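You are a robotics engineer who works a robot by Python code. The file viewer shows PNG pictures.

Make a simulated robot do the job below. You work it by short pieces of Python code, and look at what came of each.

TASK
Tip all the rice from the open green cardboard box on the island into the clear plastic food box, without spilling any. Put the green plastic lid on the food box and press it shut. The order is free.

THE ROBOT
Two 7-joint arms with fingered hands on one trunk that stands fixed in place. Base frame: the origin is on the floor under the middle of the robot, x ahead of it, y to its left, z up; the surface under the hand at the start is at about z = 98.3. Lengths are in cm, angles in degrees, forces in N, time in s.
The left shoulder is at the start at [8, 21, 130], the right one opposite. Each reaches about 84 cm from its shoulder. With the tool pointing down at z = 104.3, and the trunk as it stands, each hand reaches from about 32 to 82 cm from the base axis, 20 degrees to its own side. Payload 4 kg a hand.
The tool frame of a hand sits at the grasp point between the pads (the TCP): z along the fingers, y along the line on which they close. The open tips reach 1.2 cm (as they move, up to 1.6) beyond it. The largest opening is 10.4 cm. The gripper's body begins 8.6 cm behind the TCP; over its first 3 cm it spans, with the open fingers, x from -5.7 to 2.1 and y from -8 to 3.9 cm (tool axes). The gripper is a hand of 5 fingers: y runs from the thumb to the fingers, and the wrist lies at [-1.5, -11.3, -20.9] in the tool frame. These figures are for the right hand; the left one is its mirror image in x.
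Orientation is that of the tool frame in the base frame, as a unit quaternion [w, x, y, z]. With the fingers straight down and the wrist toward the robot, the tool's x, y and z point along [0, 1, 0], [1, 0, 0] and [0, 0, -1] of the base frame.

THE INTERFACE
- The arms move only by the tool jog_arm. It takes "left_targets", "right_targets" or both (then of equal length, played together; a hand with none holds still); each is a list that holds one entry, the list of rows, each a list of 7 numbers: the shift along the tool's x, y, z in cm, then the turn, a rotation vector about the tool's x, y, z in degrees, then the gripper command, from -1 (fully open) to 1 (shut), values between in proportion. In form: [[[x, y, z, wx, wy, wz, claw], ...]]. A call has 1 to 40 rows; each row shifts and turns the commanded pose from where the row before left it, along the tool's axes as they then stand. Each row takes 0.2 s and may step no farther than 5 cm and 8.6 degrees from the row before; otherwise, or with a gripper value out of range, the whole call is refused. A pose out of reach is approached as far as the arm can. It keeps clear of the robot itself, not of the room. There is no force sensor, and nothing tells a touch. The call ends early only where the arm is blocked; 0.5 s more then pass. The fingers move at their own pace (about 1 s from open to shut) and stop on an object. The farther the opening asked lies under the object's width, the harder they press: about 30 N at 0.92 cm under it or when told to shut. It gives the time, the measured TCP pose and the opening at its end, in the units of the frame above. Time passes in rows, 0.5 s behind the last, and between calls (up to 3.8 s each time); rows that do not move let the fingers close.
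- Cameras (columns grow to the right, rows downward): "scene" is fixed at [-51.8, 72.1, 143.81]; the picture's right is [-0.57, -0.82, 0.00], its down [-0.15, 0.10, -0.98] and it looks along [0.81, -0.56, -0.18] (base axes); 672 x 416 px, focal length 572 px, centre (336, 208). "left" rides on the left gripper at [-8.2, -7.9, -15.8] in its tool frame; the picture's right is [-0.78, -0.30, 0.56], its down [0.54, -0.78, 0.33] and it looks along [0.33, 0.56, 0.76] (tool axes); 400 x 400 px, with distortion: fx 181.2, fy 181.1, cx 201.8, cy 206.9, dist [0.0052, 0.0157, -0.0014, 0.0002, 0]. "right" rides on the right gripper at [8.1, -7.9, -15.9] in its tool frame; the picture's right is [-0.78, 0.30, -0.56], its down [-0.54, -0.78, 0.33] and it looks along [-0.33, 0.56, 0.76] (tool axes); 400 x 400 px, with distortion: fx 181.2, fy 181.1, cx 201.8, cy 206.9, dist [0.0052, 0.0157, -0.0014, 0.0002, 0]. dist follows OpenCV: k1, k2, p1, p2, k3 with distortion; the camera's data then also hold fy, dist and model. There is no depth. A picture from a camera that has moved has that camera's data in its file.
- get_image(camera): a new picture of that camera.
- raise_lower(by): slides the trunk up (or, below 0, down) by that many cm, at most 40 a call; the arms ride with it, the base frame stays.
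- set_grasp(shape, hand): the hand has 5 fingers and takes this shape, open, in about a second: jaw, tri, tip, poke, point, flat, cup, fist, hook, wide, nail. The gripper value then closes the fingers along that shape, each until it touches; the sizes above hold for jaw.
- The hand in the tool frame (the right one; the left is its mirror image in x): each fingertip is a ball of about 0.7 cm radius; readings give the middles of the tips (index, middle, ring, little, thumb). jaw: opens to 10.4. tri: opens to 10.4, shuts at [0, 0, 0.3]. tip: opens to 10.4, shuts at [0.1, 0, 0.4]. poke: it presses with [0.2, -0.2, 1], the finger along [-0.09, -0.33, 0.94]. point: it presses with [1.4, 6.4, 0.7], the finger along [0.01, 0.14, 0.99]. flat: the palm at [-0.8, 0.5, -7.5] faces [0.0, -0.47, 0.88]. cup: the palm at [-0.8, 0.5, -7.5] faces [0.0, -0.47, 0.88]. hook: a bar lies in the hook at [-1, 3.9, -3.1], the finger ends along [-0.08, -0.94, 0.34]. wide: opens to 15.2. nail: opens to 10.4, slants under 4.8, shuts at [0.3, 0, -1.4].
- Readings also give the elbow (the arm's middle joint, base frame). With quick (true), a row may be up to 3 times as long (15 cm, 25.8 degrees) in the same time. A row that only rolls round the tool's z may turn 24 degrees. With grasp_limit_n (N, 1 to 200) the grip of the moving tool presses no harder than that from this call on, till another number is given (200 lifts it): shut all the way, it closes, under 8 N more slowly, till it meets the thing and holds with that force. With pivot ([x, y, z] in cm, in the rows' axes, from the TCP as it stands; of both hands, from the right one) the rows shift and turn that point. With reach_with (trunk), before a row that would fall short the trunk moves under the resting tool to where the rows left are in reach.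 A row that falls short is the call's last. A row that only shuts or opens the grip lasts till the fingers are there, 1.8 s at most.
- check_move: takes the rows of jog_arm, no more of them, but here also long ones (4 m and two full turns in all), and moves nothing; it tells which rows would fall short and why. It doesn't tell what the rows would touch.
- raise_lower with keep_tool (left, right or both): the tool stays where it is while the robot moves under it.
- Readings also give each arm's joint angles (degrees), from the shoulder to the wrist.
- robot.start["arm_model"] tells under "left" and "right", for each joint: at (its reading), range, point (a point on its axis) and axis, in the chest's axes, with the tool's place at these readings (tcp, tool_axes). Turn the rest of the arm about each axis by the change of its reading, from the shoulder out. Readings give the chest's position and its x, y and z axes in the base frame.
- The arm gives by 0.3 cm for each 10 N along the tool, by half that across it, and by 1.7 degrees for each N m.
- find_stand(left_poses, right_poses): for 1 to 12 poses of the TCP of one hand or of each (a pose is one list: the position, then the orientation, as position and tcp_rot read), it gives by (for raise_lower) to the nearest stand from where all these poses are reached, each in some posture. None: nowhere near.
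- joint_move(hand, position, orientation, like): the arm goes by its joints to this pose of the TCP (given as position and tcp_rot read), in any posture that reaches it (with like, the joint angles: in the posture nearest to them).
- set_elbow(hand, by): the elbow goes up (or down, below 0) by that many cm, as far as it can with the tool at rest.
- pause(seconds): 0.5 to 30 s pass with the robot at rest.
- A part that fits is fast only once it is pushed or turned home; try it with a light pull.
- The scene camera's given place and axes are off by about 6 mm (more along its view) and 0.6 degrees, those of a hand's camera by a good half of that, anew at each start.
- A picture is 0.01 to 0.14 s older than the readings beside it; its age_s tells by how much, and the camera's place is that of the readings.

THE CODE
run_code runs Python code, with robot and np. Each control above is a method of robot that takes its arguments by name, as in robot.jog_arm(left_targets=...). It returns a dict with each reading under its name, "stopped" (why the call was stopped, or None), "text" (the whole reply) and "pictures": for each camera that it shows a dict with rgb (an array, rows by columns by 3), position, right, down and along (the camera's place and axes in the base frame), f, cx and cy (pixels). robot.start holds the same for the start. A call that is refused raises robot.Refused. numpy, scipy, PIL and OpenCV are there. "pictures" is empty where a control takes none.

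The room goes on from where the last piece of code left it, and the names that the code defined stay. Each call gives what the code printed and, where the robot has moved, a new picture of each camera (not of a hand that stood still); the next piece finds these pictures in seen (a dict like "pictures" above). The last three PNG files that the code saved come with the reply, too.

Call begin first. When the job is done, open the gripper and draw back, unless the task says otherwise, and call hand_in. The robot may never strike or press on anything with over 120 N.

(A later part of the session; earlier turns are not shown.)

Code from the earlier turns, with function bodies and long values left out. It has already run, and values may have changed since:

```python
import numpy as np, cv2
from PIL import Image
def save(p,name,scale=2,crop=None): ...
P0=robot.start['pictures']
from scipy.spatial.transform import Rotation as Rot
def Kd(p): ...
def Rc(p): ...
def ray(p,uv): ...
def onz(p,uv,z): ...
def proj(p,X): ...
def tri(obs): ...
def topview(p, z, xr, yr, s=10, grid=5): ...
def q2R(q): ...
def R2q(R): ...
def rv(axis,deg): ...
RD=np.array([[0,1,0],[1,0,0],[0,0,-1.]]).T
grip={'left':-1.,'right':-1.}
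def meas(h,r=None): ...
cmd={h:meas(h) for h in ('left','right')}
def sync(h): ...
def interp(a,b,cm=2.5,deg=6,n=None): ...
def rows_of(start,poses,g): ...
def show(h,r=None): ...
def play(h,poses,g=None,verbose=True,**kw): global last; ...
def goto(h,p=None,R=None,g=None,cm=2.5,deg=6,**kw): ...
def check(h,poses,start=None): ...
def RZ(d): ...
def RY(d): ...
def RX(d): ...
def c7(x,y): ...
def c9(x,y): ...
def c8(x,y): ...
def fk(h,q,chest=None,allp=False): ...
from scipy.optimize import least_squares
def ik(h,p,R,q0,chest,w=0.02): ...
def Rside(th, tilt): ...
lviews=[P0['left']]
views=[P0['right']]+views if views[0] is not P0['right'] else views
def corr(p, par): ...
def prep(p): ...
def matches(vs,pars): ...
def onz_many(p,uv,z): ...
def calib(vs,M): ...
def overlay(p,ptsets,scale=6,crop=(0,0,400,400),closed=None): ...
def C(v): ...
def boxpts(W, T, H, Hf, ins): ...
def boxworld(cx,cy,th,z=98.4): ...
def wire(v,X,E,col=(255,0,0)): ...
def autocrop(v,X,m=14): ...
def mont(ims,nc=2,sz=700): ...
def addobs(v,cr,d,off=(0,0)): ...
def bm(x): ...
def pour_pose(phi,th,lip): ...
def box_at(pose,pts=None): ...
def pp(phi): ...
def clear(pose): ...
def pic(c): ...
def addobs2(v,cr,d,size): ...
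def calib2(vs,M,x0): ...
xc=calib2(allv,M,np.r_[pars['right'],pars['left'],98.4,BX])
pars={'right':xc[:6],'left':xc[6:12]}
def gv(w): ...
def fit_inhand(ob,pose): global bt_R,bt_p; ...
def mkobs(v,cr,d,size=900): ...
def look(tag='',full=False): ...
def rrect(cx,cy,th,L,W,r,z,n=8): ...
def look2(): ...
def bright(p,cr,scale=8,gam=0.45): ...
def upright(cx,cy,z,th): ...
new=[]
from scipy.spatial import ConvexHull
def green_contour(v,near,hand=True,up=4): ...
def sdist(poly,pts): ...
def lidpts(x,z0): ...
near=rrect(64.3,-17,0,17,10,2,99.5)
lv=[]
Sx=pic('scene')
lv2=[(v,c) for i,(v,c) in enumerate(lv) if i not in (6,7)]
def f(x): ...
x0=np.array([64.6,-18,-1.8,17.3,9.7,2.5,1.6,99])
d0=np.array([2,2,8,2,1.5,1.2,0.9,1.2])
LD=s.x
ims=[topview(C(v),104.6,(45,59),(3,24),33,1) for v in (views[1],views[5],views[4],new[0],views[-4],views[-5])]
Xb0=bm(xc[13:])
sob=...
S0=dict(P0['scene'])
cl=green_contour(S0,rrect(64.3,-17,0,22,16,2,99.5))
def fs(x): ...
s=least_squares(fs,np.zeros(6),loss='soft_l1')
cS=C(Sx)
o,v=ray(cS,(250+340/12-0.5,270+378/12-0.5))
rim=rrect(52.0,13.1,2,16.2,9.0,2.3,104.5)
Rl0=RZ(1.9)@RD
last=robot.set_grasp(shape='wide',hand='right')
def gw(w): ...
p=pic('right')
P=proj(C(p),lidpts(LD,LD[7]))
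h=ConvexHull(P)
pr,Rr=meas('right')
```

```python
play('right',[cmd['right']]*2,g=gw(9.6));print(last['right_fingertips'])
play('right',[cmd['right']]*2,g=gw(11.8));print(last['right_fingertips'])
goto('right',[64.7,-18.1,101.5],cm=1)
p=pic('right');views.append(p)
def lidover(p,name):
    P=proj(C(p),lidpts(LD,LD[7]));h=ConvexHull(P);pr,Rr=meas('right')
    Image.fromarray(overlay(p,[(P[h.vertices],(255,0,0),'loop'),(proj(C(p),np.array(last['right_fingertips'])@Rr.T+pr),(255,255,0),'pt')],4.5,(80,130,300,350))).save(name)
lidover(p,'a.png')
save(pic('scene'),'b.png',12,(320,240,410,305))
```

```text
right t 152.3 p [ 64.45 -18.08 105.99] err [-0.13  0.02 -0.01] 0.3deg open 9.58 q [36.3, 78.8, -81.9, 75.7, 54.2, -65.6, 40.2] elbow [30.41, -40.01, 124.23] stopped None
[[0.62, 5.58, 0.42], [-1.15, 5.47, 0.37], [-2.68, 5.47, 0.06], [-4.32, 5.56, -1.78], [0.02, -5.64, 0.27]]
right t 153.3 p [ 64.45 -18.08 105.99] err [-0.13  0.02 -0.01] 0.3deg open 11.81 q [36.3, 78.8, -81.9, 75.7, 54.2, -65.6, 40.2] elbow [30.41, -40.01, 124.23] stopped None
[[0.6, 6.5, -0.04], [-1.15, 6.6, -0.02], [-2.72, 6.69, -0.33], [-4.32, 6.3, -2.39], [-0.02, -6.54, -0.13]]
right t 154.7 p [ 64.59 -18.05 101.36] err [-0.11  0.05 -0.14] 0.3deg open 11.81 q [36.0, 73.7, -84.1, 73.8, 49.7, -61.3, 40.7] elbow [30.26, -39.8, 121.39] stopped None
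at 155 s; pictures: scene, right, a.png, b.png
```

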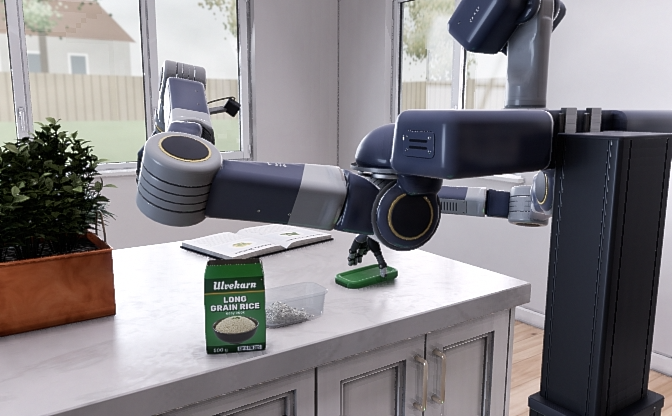

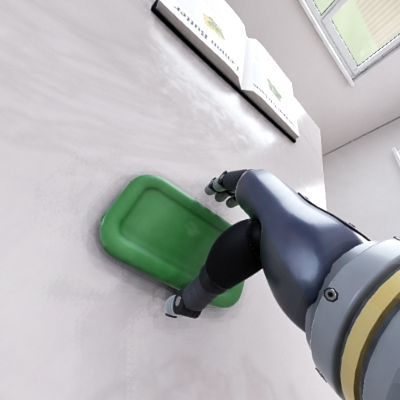

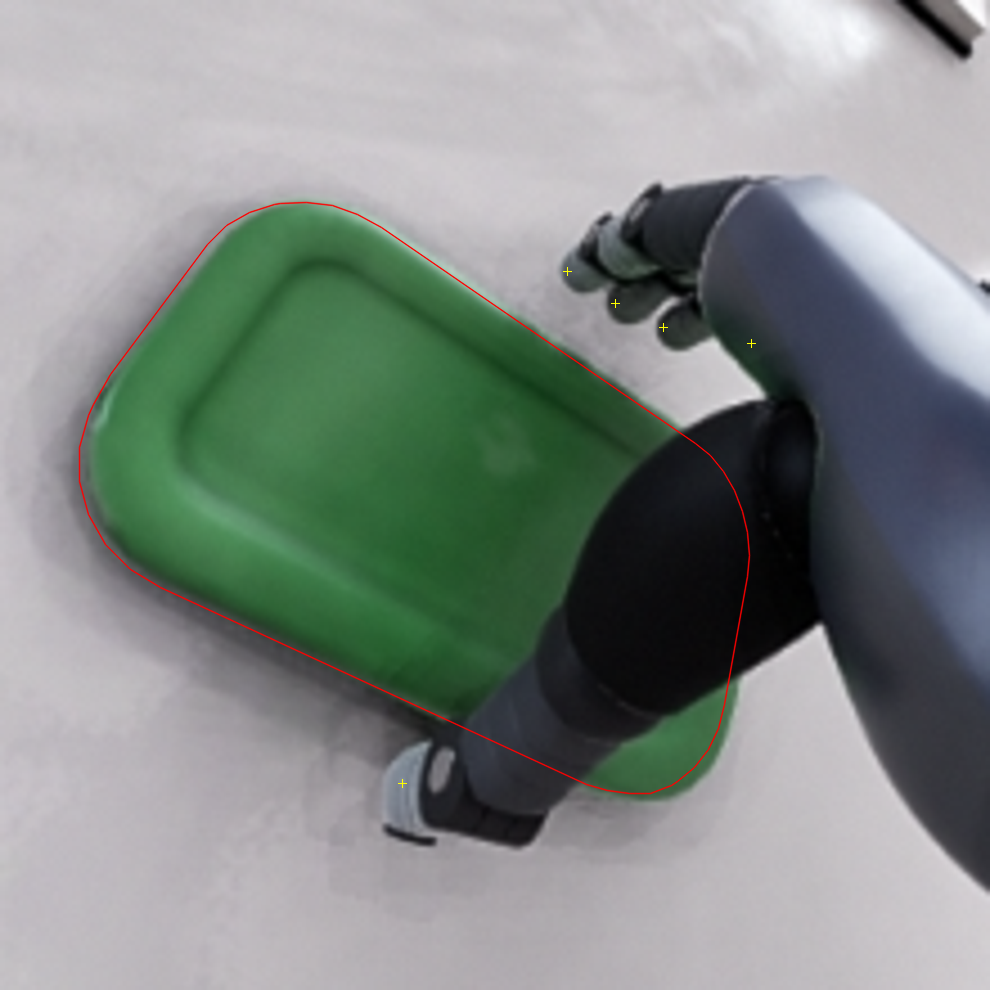

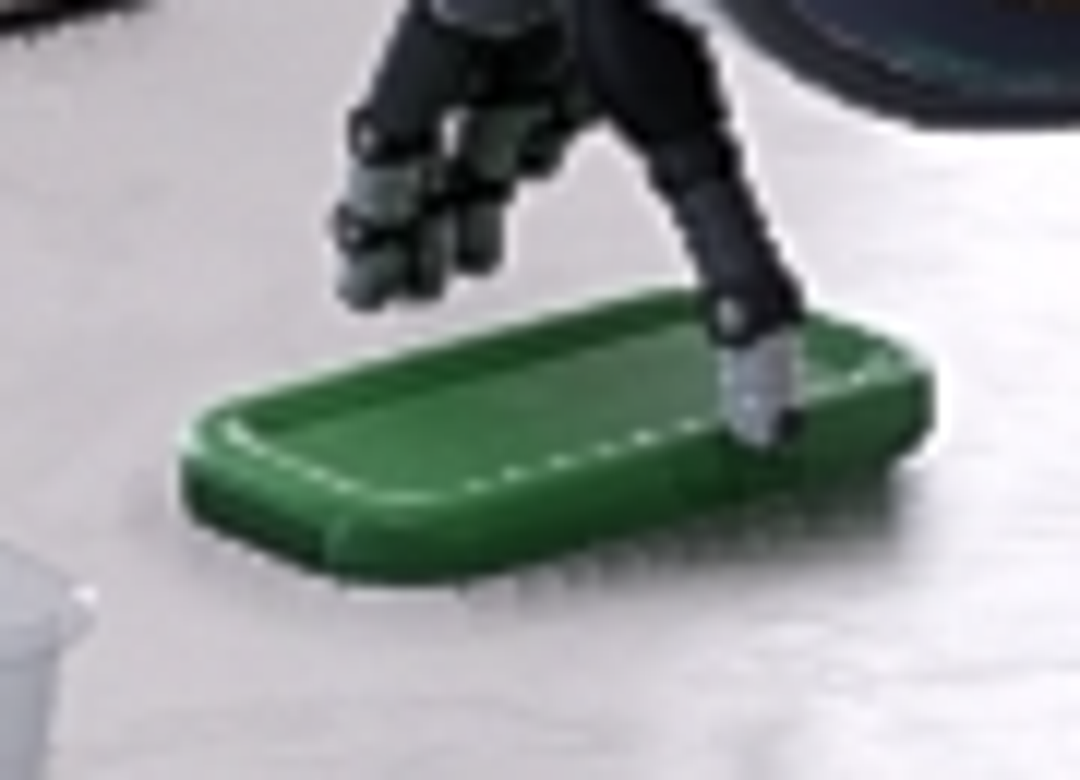

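```python
goto('right',[64.7,-18.25,100.15],cm=0.5)
play('right',[cmd['right']]*4,g=[gw(w) for w in (11,10.4,9.6,8.6)],grasp_limit_n=12)
play('right',[cmd['right']]*2,g=1.0)
print(last['right_fingertips'])
p=pic('right');lidover(p,'a.png');pgrasp=p
save(pic('scene'),'b.png',12,(320,240,410,305))
```

```text
right t 158.6 p [ 64.45 -18.33 100.02] err [-0.25 -0.08 -0.13] 0.3deg open 11.81 q [36.2, 73.1, -85.7, 73.1, 49.3, -59.5, 41.1] elbow [29.92, -39.38, 120.74] stopped None
right t 161.3 p [ 64.5  -18.22 100.13] err [-0.2   0.03 -0.02] 0.4deg open 9.49 q [36.1, 73.2, -85.6, 73.0, 49.6, -59.7, 41.0] elbow [29.92, -39.38, 120.74] stopped None
right t 161.9 p [ 64.5  -18.23 100.14] err [-0.2   0.02 -0.01] 0.4deg open 9.49 q [36.1, 73.2, -85.6, 73.0, 49.5, -59.7, 41.0] elbow [29.92, -39.38, 120.74] stopped None
[[0.64, 5.6, 0.32], [-1.07, 5.47, 0.37], [-2.81, 5.39, 0.06], [-4.25, 5.16, -1.72], [0.03, -5.41, 0.24]]
at 162 s; pictures: scene, right, a.png, b.png
```

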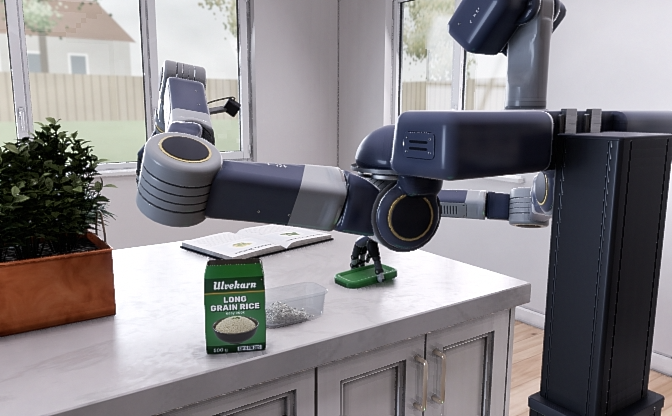

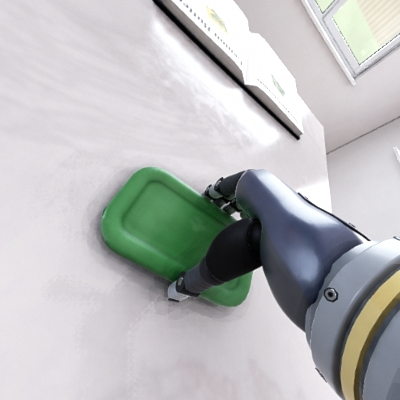

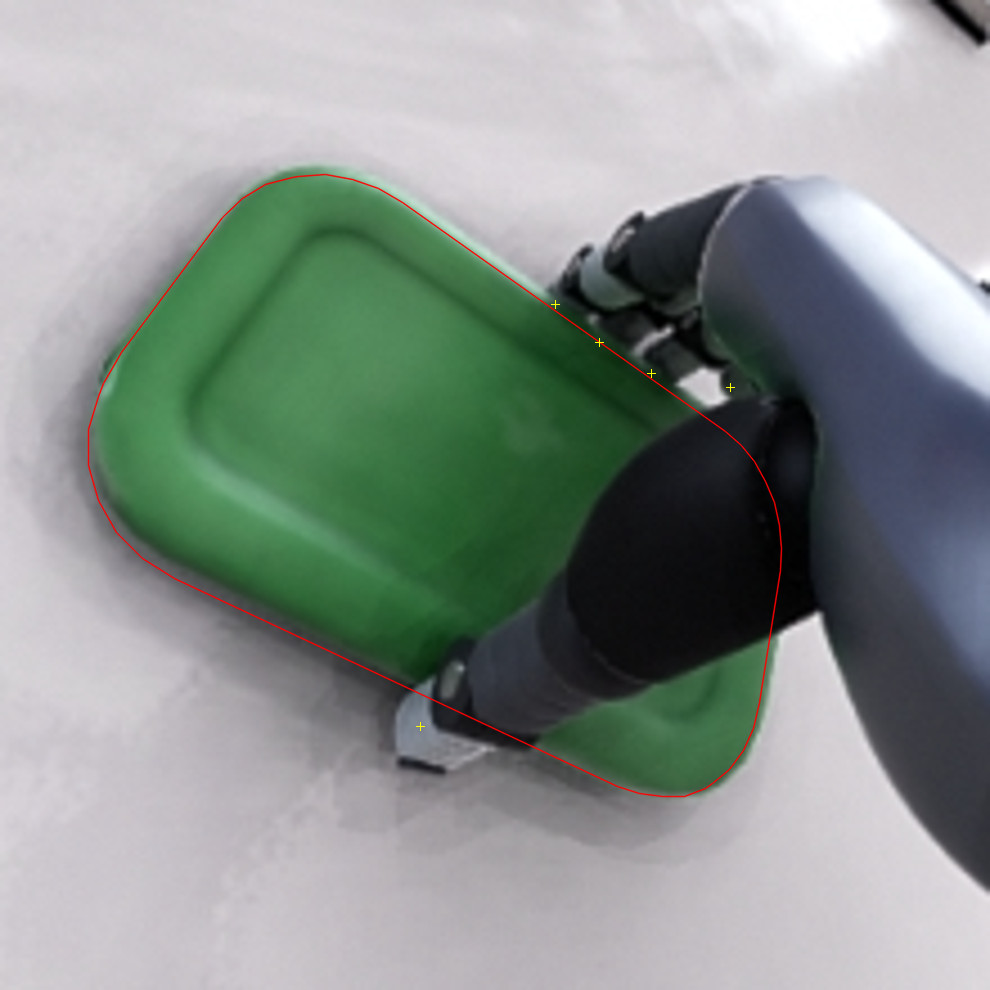

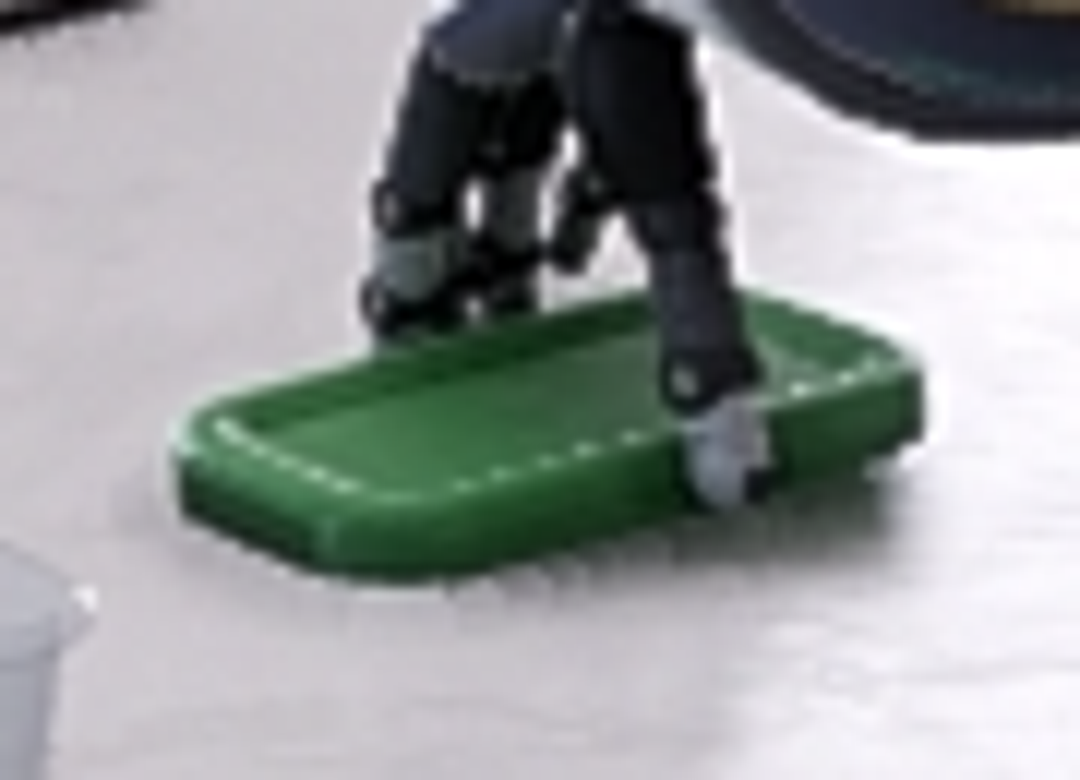

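```python
lid_grasp=meas('right')
goto('right',cmd['right'][0]+[0,0,2],cm=0.5)
goto('right',cmd['right'][0]+[0,0,7],cm=1.2)
print(last['right_fingertips'])
p=pic('right');plift=p
mont([overlay(pgrasp,[],4,(80,130,280,330)),overlay(p,[],4,(80,130,280,330))],2,800).save('a.png')
Sx=pic('scene');save(Sx,'b.png',12,(320,215,410,305))
```

```text
right t 165.4 p [ 64.71 -18.3  102.13] err [ 0.01 -0.05 -0.02] 0.4deg open 9.55 q [35.9, 75.0, -83.8, 73.6, 51.0, -61.8, 40.3] elbow [30.36, -39.5, 122.03] stopped None
right t 167.2 p [ 64.65 -18.25 109.27] err [-0.05  0.    0.12] 0.4deg open 9.55 q [35.8, 83.1, -79.4, 75.2, 58.1, -68.8, 38.9] elbow [31.17, -40.14, 125.57] stopped None
[[0.64, 5.6, 0.32], [-1.08, 5.42, 0.39], [-2.81, 5.39, 0.06], [-4.25, 5.16, -1.72], [0.03, -5.41, 0.24]]
at 168 s; pictures: scene, right, a.png, b.png
```

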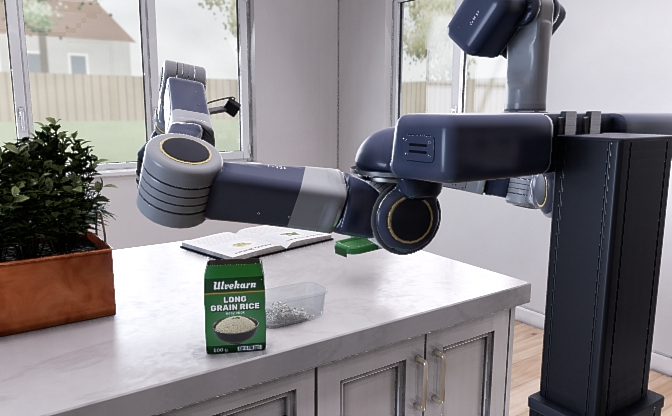

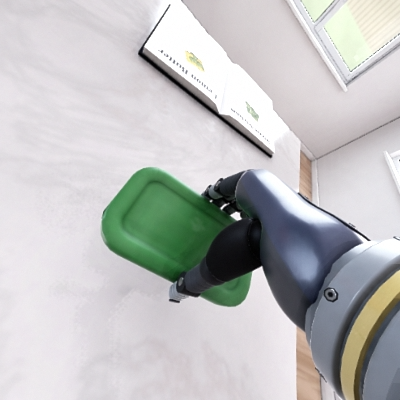

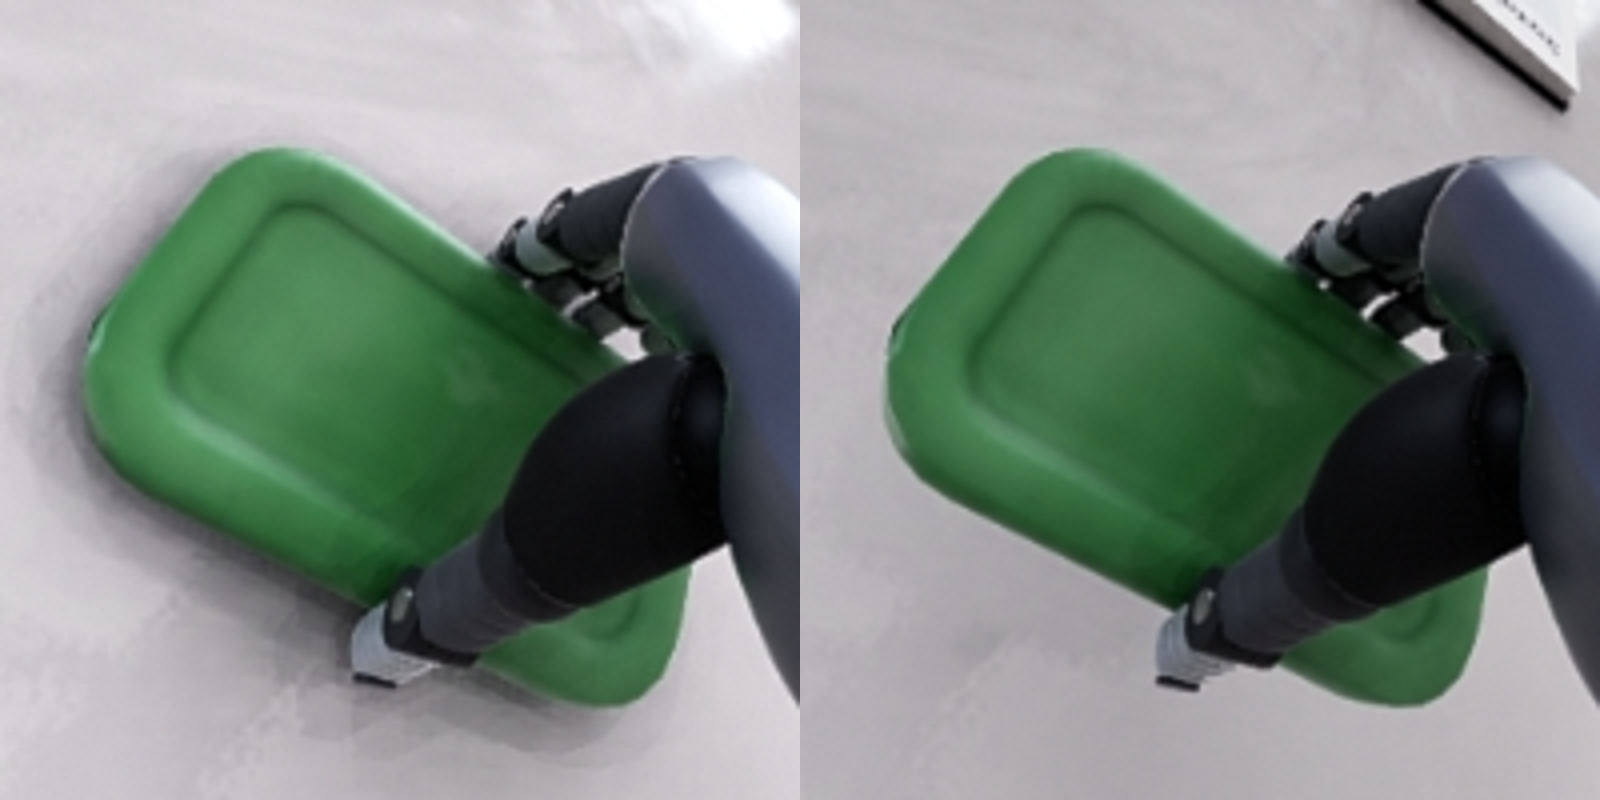

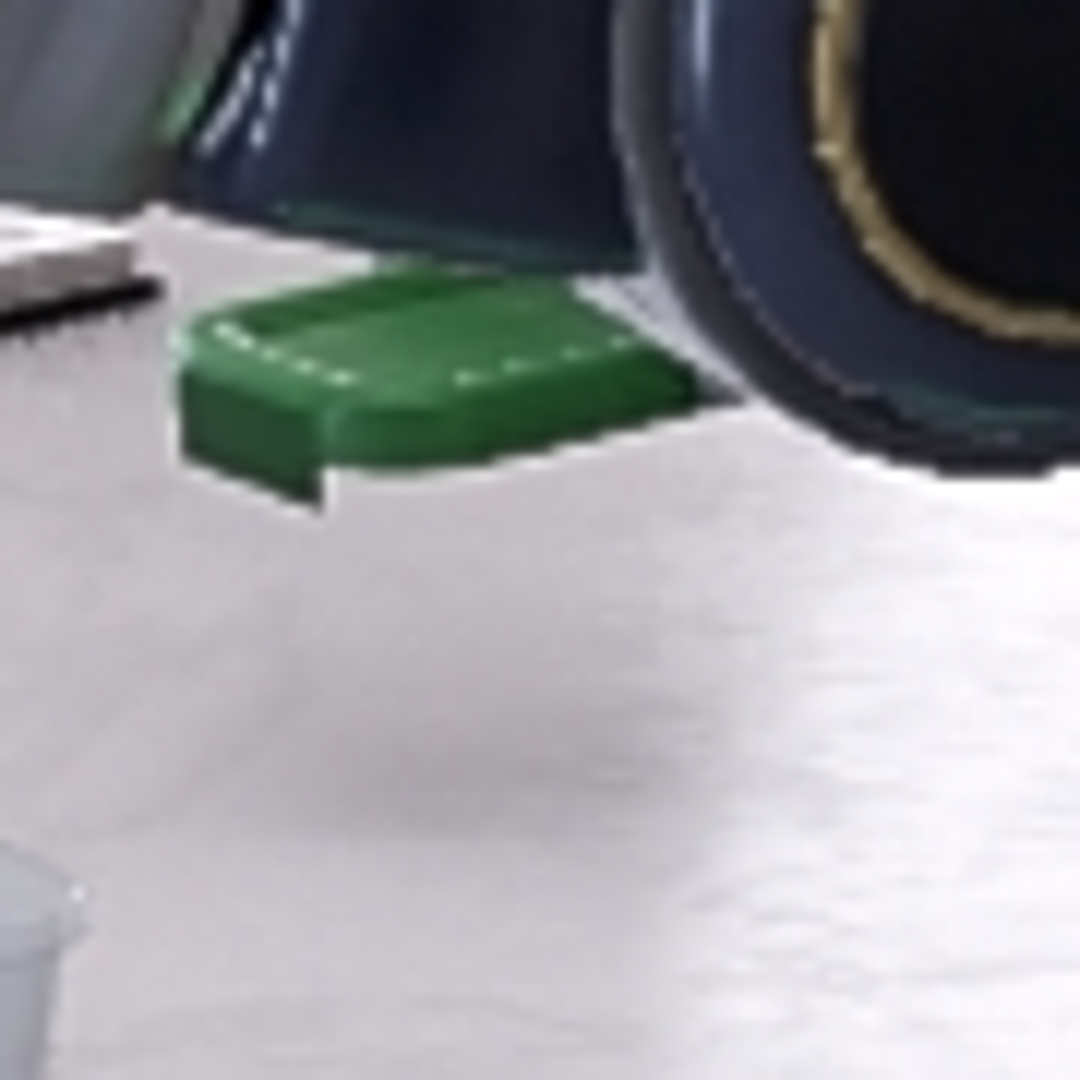

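```python
Rp=RZ(-2)@RD
rv_=[]
for pp_ in ([58,-4,112],[50,2,112],[52,6,110]):
    goto('right',pp_,Rp,cm=1.5,deg=2); p=pic('right');p['pose']=meas('right');rv_.append(p)
Sx=pic('scene');save(Sx,'c.png',10,(245,235,365,335))
ims=[topview(C(v),104.5,(45,59),(3,24),36,1) for v in rv_+[views[1]]]
Image.fromarray(np.vstack([np.hstack(ims[:2]),np.hstack(ims[2:4])])).save('b.png')
```

```text
right t 172.3 p [ 57.7   -4.02 112.03] err [-0.3  -0.02  0.03] 0.2deg open 9.68 q [19.4, 86.9, -79.5, 85.3, 52.1, -84.7, 65.5] elbow [35.82, -32.9, 127.26] stopped None
right t 174.3 p [ 49.79   2.04 112.01] err [-0.21  0.04  0.01] 0.2deg open 9.61 q [11.5, 88.6, -80.3, 95.6, 52.5, -95.0, 80.7] elbow [37.09, -28.84, 128.09] stopped None
right t 175.7 p [ 51.83   6.09 109.97] err [-0.17  0.09 -0.03] 0.4deg open 9.61 q [3.9, 86.0, -82.9, 86.0, 48.7, -91.3, 80.5] elbow [37.55, -24.91, 127.48] stopped None
at 176 s; pictures: scene, right, c.png, b.png
```

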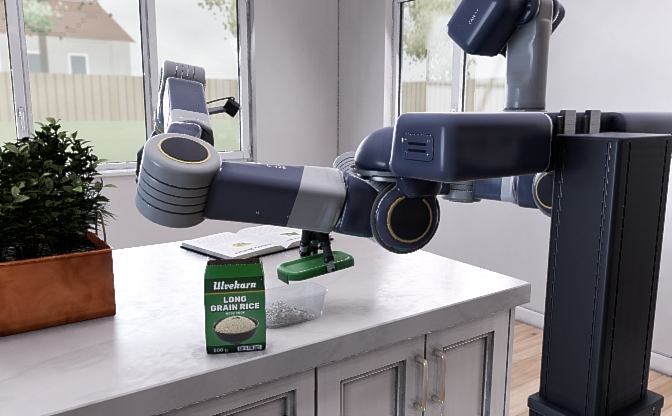

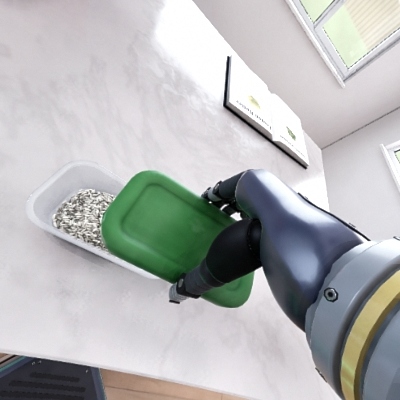

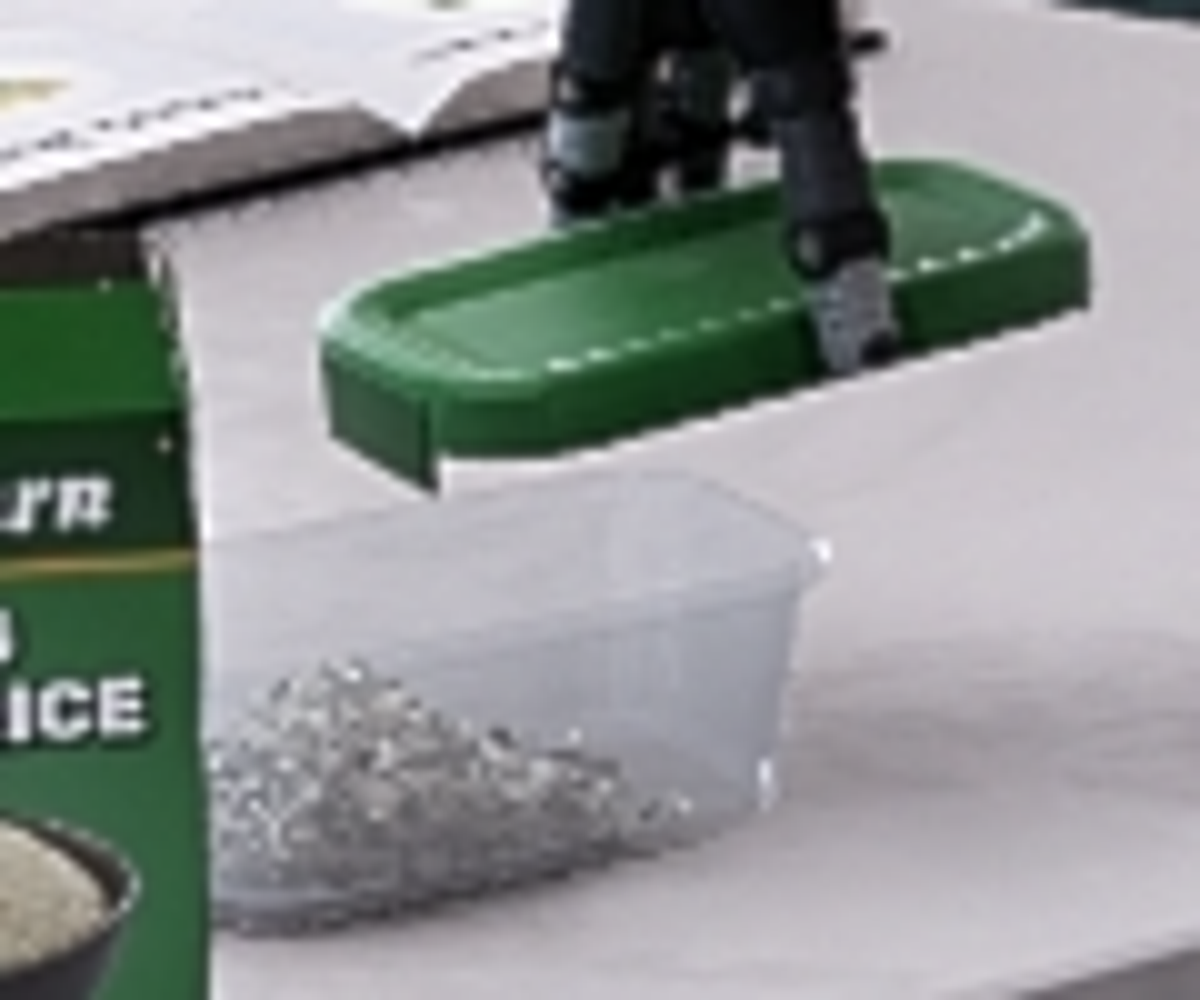

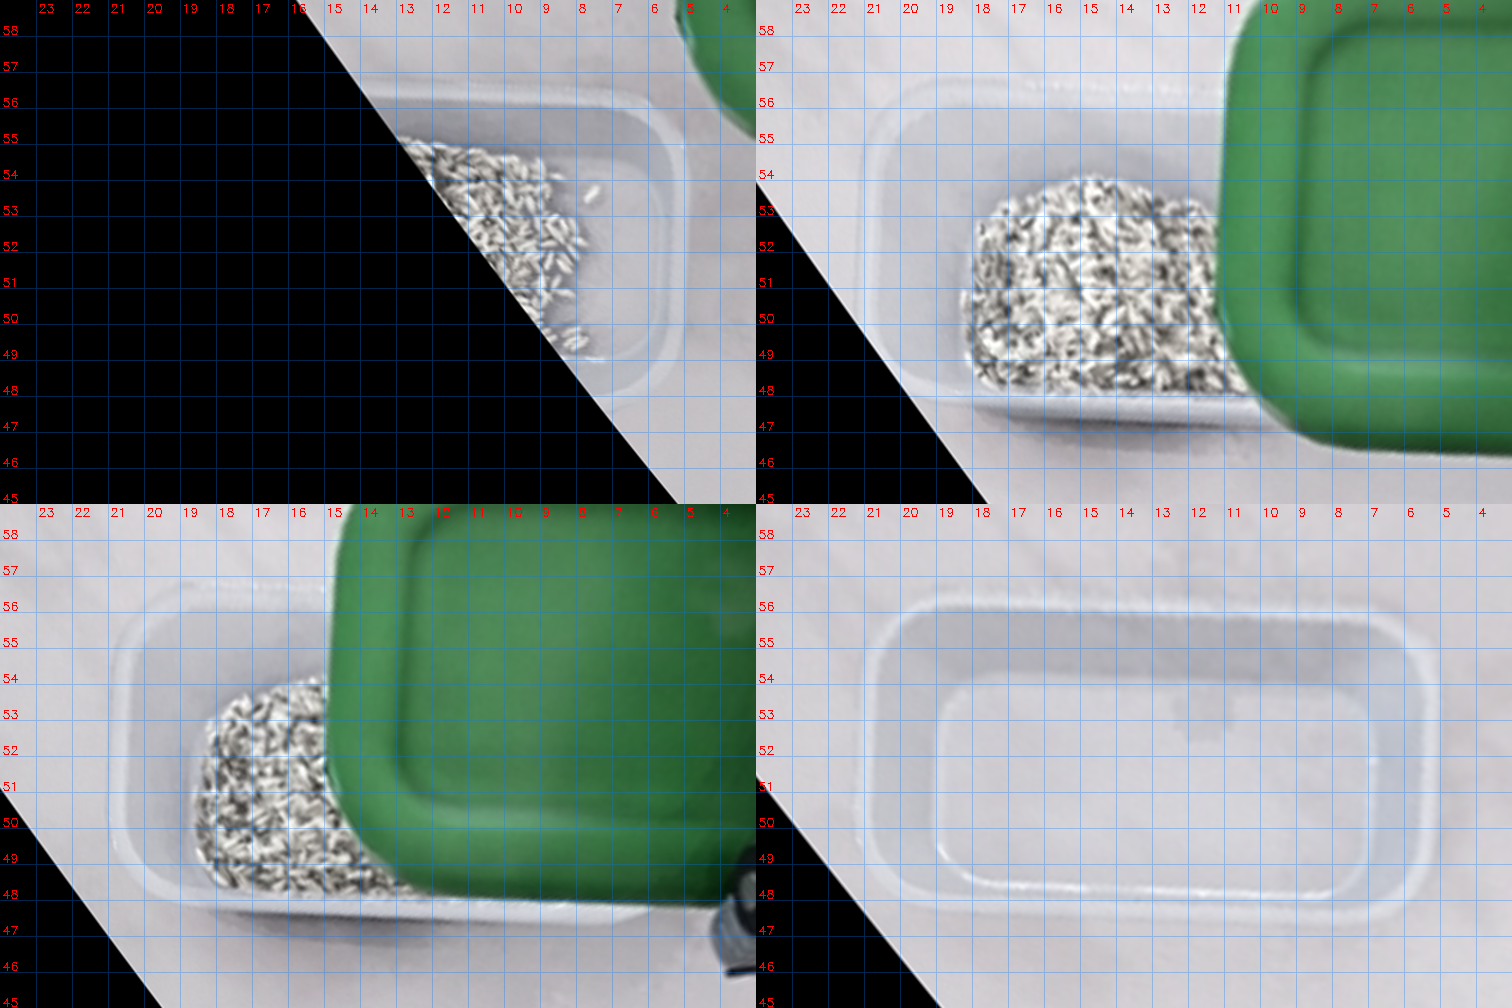

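```python
rim=rrect(52.1,13.0,2.1,16.2,9.05,2.3,104.5)
def lid_local(L=17.2,W=9.7,r=3.0,H=1.6):
    # local: a long, b short, z from skirt bottom
    o,B=boxworld(0,0,0,0)
    return lidpts([0,0,0,L,W,r,H],0)
def lid_world(x,pose,dims=(17.2,9.7,3.0,1.6)):
    # x: offsets in the tool-down frame (base-like axes) and rotvec deg
    P=lid_local(*dims)@Rot.from_rotvec(np.radians(x[3:6])).as_matrix().T+x[:3]
    return P@(pose[1]@RD.T).T+pose[0]
pose=meas('right');pr_=rv_[-1]
nearL=lid_world(np.array([0,0,-1,0,0,0.]),pose,(19,12,3,2))
cR=green_contour(pr_,nearL); cS_=green_contour(Sx,nearL)
uvs=proj(C(Sx),nearL)
print(len(cR),len(cS_))
cS_=cS_[~((cS_[:,0]<290)&(cS_[:,1]>272))]
def f(x): return np.r_[sdist(proj(C(pr_),lid_world(x,pose)),cR),sdist(proj(C(Sx),lid_world(x,pose))+x[6:8],cS_),x[6:8]*2]
s=least_squares(f,[0.1,0.1,-1,0.1,0.1,0.1,0,0],loss='cauchy');print(s.x,np.median(np.abs(s.fun)));LH=s.x
ims=[]
for v,cr,off in ((pr_,(80,130,280,330),0),(Sx,(260,235,360,335),LH[6:8])):
    P=proj(C(v),lid_world(LH,pose))+off;h=ConvexHull(P)
    ims.append(overlay(v,[(P[h.vertices],(255,0,0),'loop'),(proj(C(v),rim),(0,0,255),'loop')],800/(cr[2]-cr[0]),cr))
mont(ims,2,800).save('a.png')
```

```text
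161 47
[ 0.16 -0.11 -1.03 -3.67  2.14 -1.01 -0.07  0.99] 0.19393330527890384
at 176 s; pictures: a.png
```

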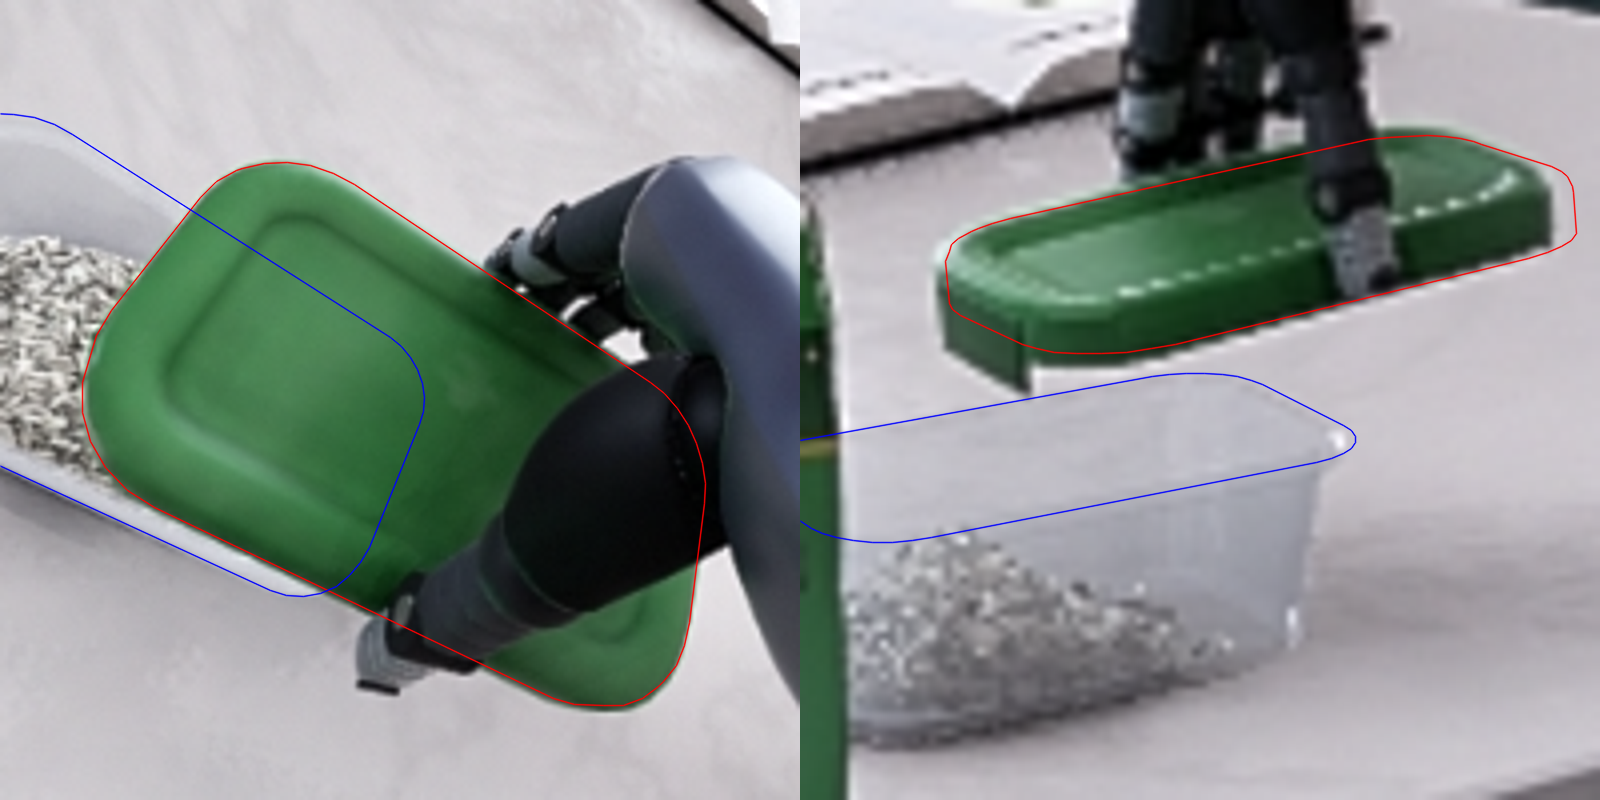

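```python
robot.pause(seconds=3)
p2=pic('right');S2=pic('scene')
def lidmodel(d):
    L,W,r,H,ch=d
    return np.vstack([rrect(0,0,0,L,W,r,0),rrect(0,0,0,L,W,r,H-ch),rrect(0,0,0,L-0.6*ch,W-0.6*ch,r-0.3*ch,H-0.3*ch),rrect(0,0,0,L-2*ch,W-2*ch,r-ch,H)])
def gc_scene(v,near):
    rgb=cv2.resize(v['rgb'],None,fx=4,fy=4,interpolation=cv2.INTER_CUBIC).astype(np.float32)
    uv=proj(C(v),near); reg=np.zeros(rgb.shape[:2],np.uint8); cv2.fillConvexPoly(reg,cv2.convexHull(((uv+0.5)*4).astype(np.int32)),1)
    m=((rgb[...,0]<135)&(reg>0)).astype(np.uint8)
    cs=max(cv2.findContours(m,cv2.RETR_EXTERNAL,cv2.CHAIN_APPROX_NONE)[0],key=len)[:,0]
    return ((cs+0.5)/4-0.5)[::3]
cS0=gc_scene(S0,rrect(64.3,-17.5,0,24,20,2,99.8)); 
c2=gc_scene(S2,lid_world(np.array([0,0,-2,0,0,0.]),pose,(21,13,3,3.5)))
c2=c2[~((c2[:,0]<290.5)&(c2[:,1]>272))&~((c2[:,0]>297)&(c2[:,0]<335)&(c2[:,1]<260))]
cR2=green_contour(p2,nearL)
def Tw(x,P): return P@Rot.from_rotvec(np.radians(x[3:6])).as_matrix().T+x[:3]
def f(x):
    P=lidmodel(x[:5]); A=Tw(x[5:11],P); B=Tw(x[11:17],P)@(pose[1]@RD.T).T+pose[0]
    r=[sdist(proj(C(v),A)+x[21+2*i:23+2*i],c) for i,(v,c) in enumerate(lv2)]
    r+=[sdist(proj(C(S0),A)+x[17:19],cS0),sdist(proj(C(p2),B),cR2),sdist(proj(C(S2),B)+x[19:21],c2),x[17:21]*1.0,x[21:]*3]
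    return np.concatenate(r)
x0=np.r_[17,9.6,2.8,1.7,0.5, 64.58,-18.14,99.0,0.1,0.1,1.9, LH[:6], np.zeros(4+2*len(lv2))+0.01]
d0=np.r_[1,1,1,0.8,0.45,1,1,1.5,8,8,5,1,1,1.5,8,8,5,np.ones(4+2*len(lv2))*5]
s=least_squares(f,x0,bounds=(x0-d0,x0+d0),loss='cauchy',f_scale=0.7,max_nfev=30);x=s.x
print('dims',x[:5],'table',x[5:11],'hand',x[11:17],x[17:21],np.median(np.abs(s.fun)));LDIM=x[:5];LH=x[11:17]
P=lidmodel(x[:5]); A=Tw(x[5:11],P); B=Tw(x[11:17],P)@(pose[1]@RD.T).T+pose[0]
ims=[]
for v,cr,off,Q,cc in ((p2,(80,130,280,330),0,B,cR2),(S2,(260,235,360,335),x[19:21],B,c2),(S0,(325,235,410,320),x[17:19],A,cS0),(pr_,(80,130,280,330),0,B,cR)):
    P=proj(C(v),Q)+off;h=ConvexHull(P)
    ims.append(overlay(v,[(P[h.vertices],(255,0,0),'loop'),(cc,(255,255,0),'dots')],700/(cr[2]-cr[0]),cr))
mont(ims,2,700).save('a.png')
```

```text
dims [16.91  9.59  2.92  1.3   0.05] table [ 64.54 -18.    99.3   -3.06  -0.54   0.38] hand [ 0.17  0.05 -0.9  -5.62 -0.45 -1.38] [-1.94  0.95 -1.31  1.56] 0.20950411153421555
at 181 s; pictures: scene, a.png
```

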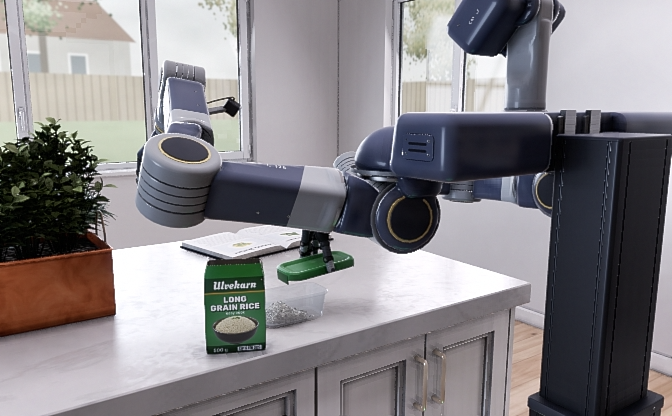

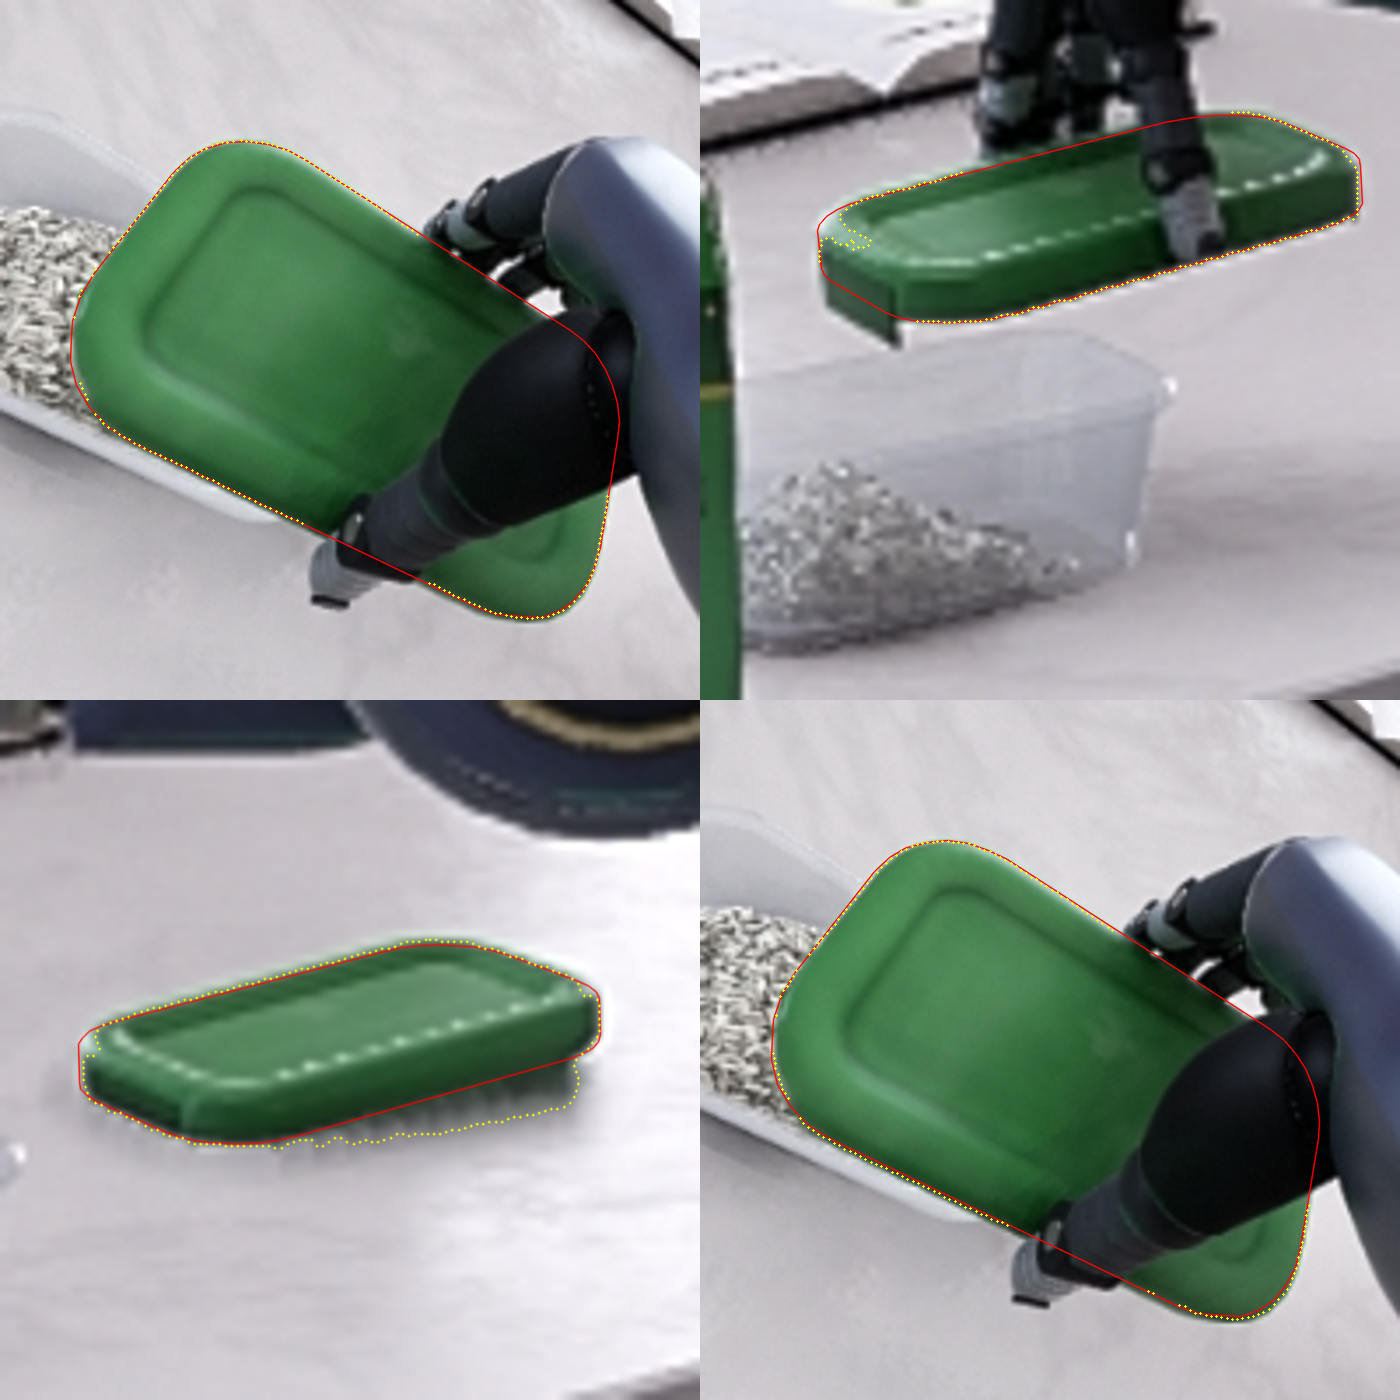

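```python
def lid_target(c,th=2.1,tilt=(0,0)):
    Rl=Rot.from_rotvec(np.radians(LH[3:6])).as_matrix()
    Q=RX(tilt[0])@RY(tilt[1])@RZ(-th)@Rl.T
    return np.array(c,float)-Q@LH[:3],Q@RD
def lid_now(pose=None):
    pose=pose or meas('right'); Q=pose[1]@RD.T
    return pose[0]+Q@LH[:3],np.degrees(Rot.from_matrix(Q@Rot.from_rotvec(np.radians(LH[3:6])).as_matrix()).as_rotvec())
goto('right',*lid_target([52.1,9,108.5]),cm=0.8,deg=1)
goto('right',*lid_target([52.1,10.5,106.6]),cm=0.5,deg=1)
print(lid_now())
def lidlook(z=104.5):
    p=pic('right');S_=pic('scene');pose=meas('right')
    B=Tw(LH,lidmodel(LDIM))@(pose[1]@RD.T).T+pose[0]
    ims=[]
    for v,cr,off in ((p,(60,120,280,340),0),(S_,(250,245,345,340),np.array([-1.2,1.3]))):
        P=proj(C(v),B)+off;h=ConvexHull(P)
        ims.append(overlay(v,[(P[h.vertices],(255,0,0),'dots'),(proj(C(v),rim)+off,(0,0,255),'dots')],800/(cr[2]-cr[0]),cr))
    mont(ims,2,800).save('a.png'); return p,S_
p,S_=lidlook()
Image.fromarray(topview(C(p),104.5,(45,59),(3,24),55,1)).save('b.png')
```

```text
right t 184.5 p [ 51.59   8.89 109.52] err [-0.35  0.02  0.13] 0.4deg open 9.68 q [2.6, 83.1, -82.2, 85.0, 46.9, -86.6, 83.1] elbow [37.63, -24.35, 126.75] stopped None
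right t 185.8 p [ 51.85  10.49 107.4 ] err [-0.09  0.12 -0.09] 0.4deg open 9.68 q [-0.2, 81.1, -83.5, 81.8, 44.7, -84.7, 83.9] elbow [37.59, -23.0, 125.33] stopped None
(array([ 52.01,  10.62, 106.51]), array([ 0.04,  0.31, -2.33]))
at 186 s; pictures: scene, right, a.png, b.png
```

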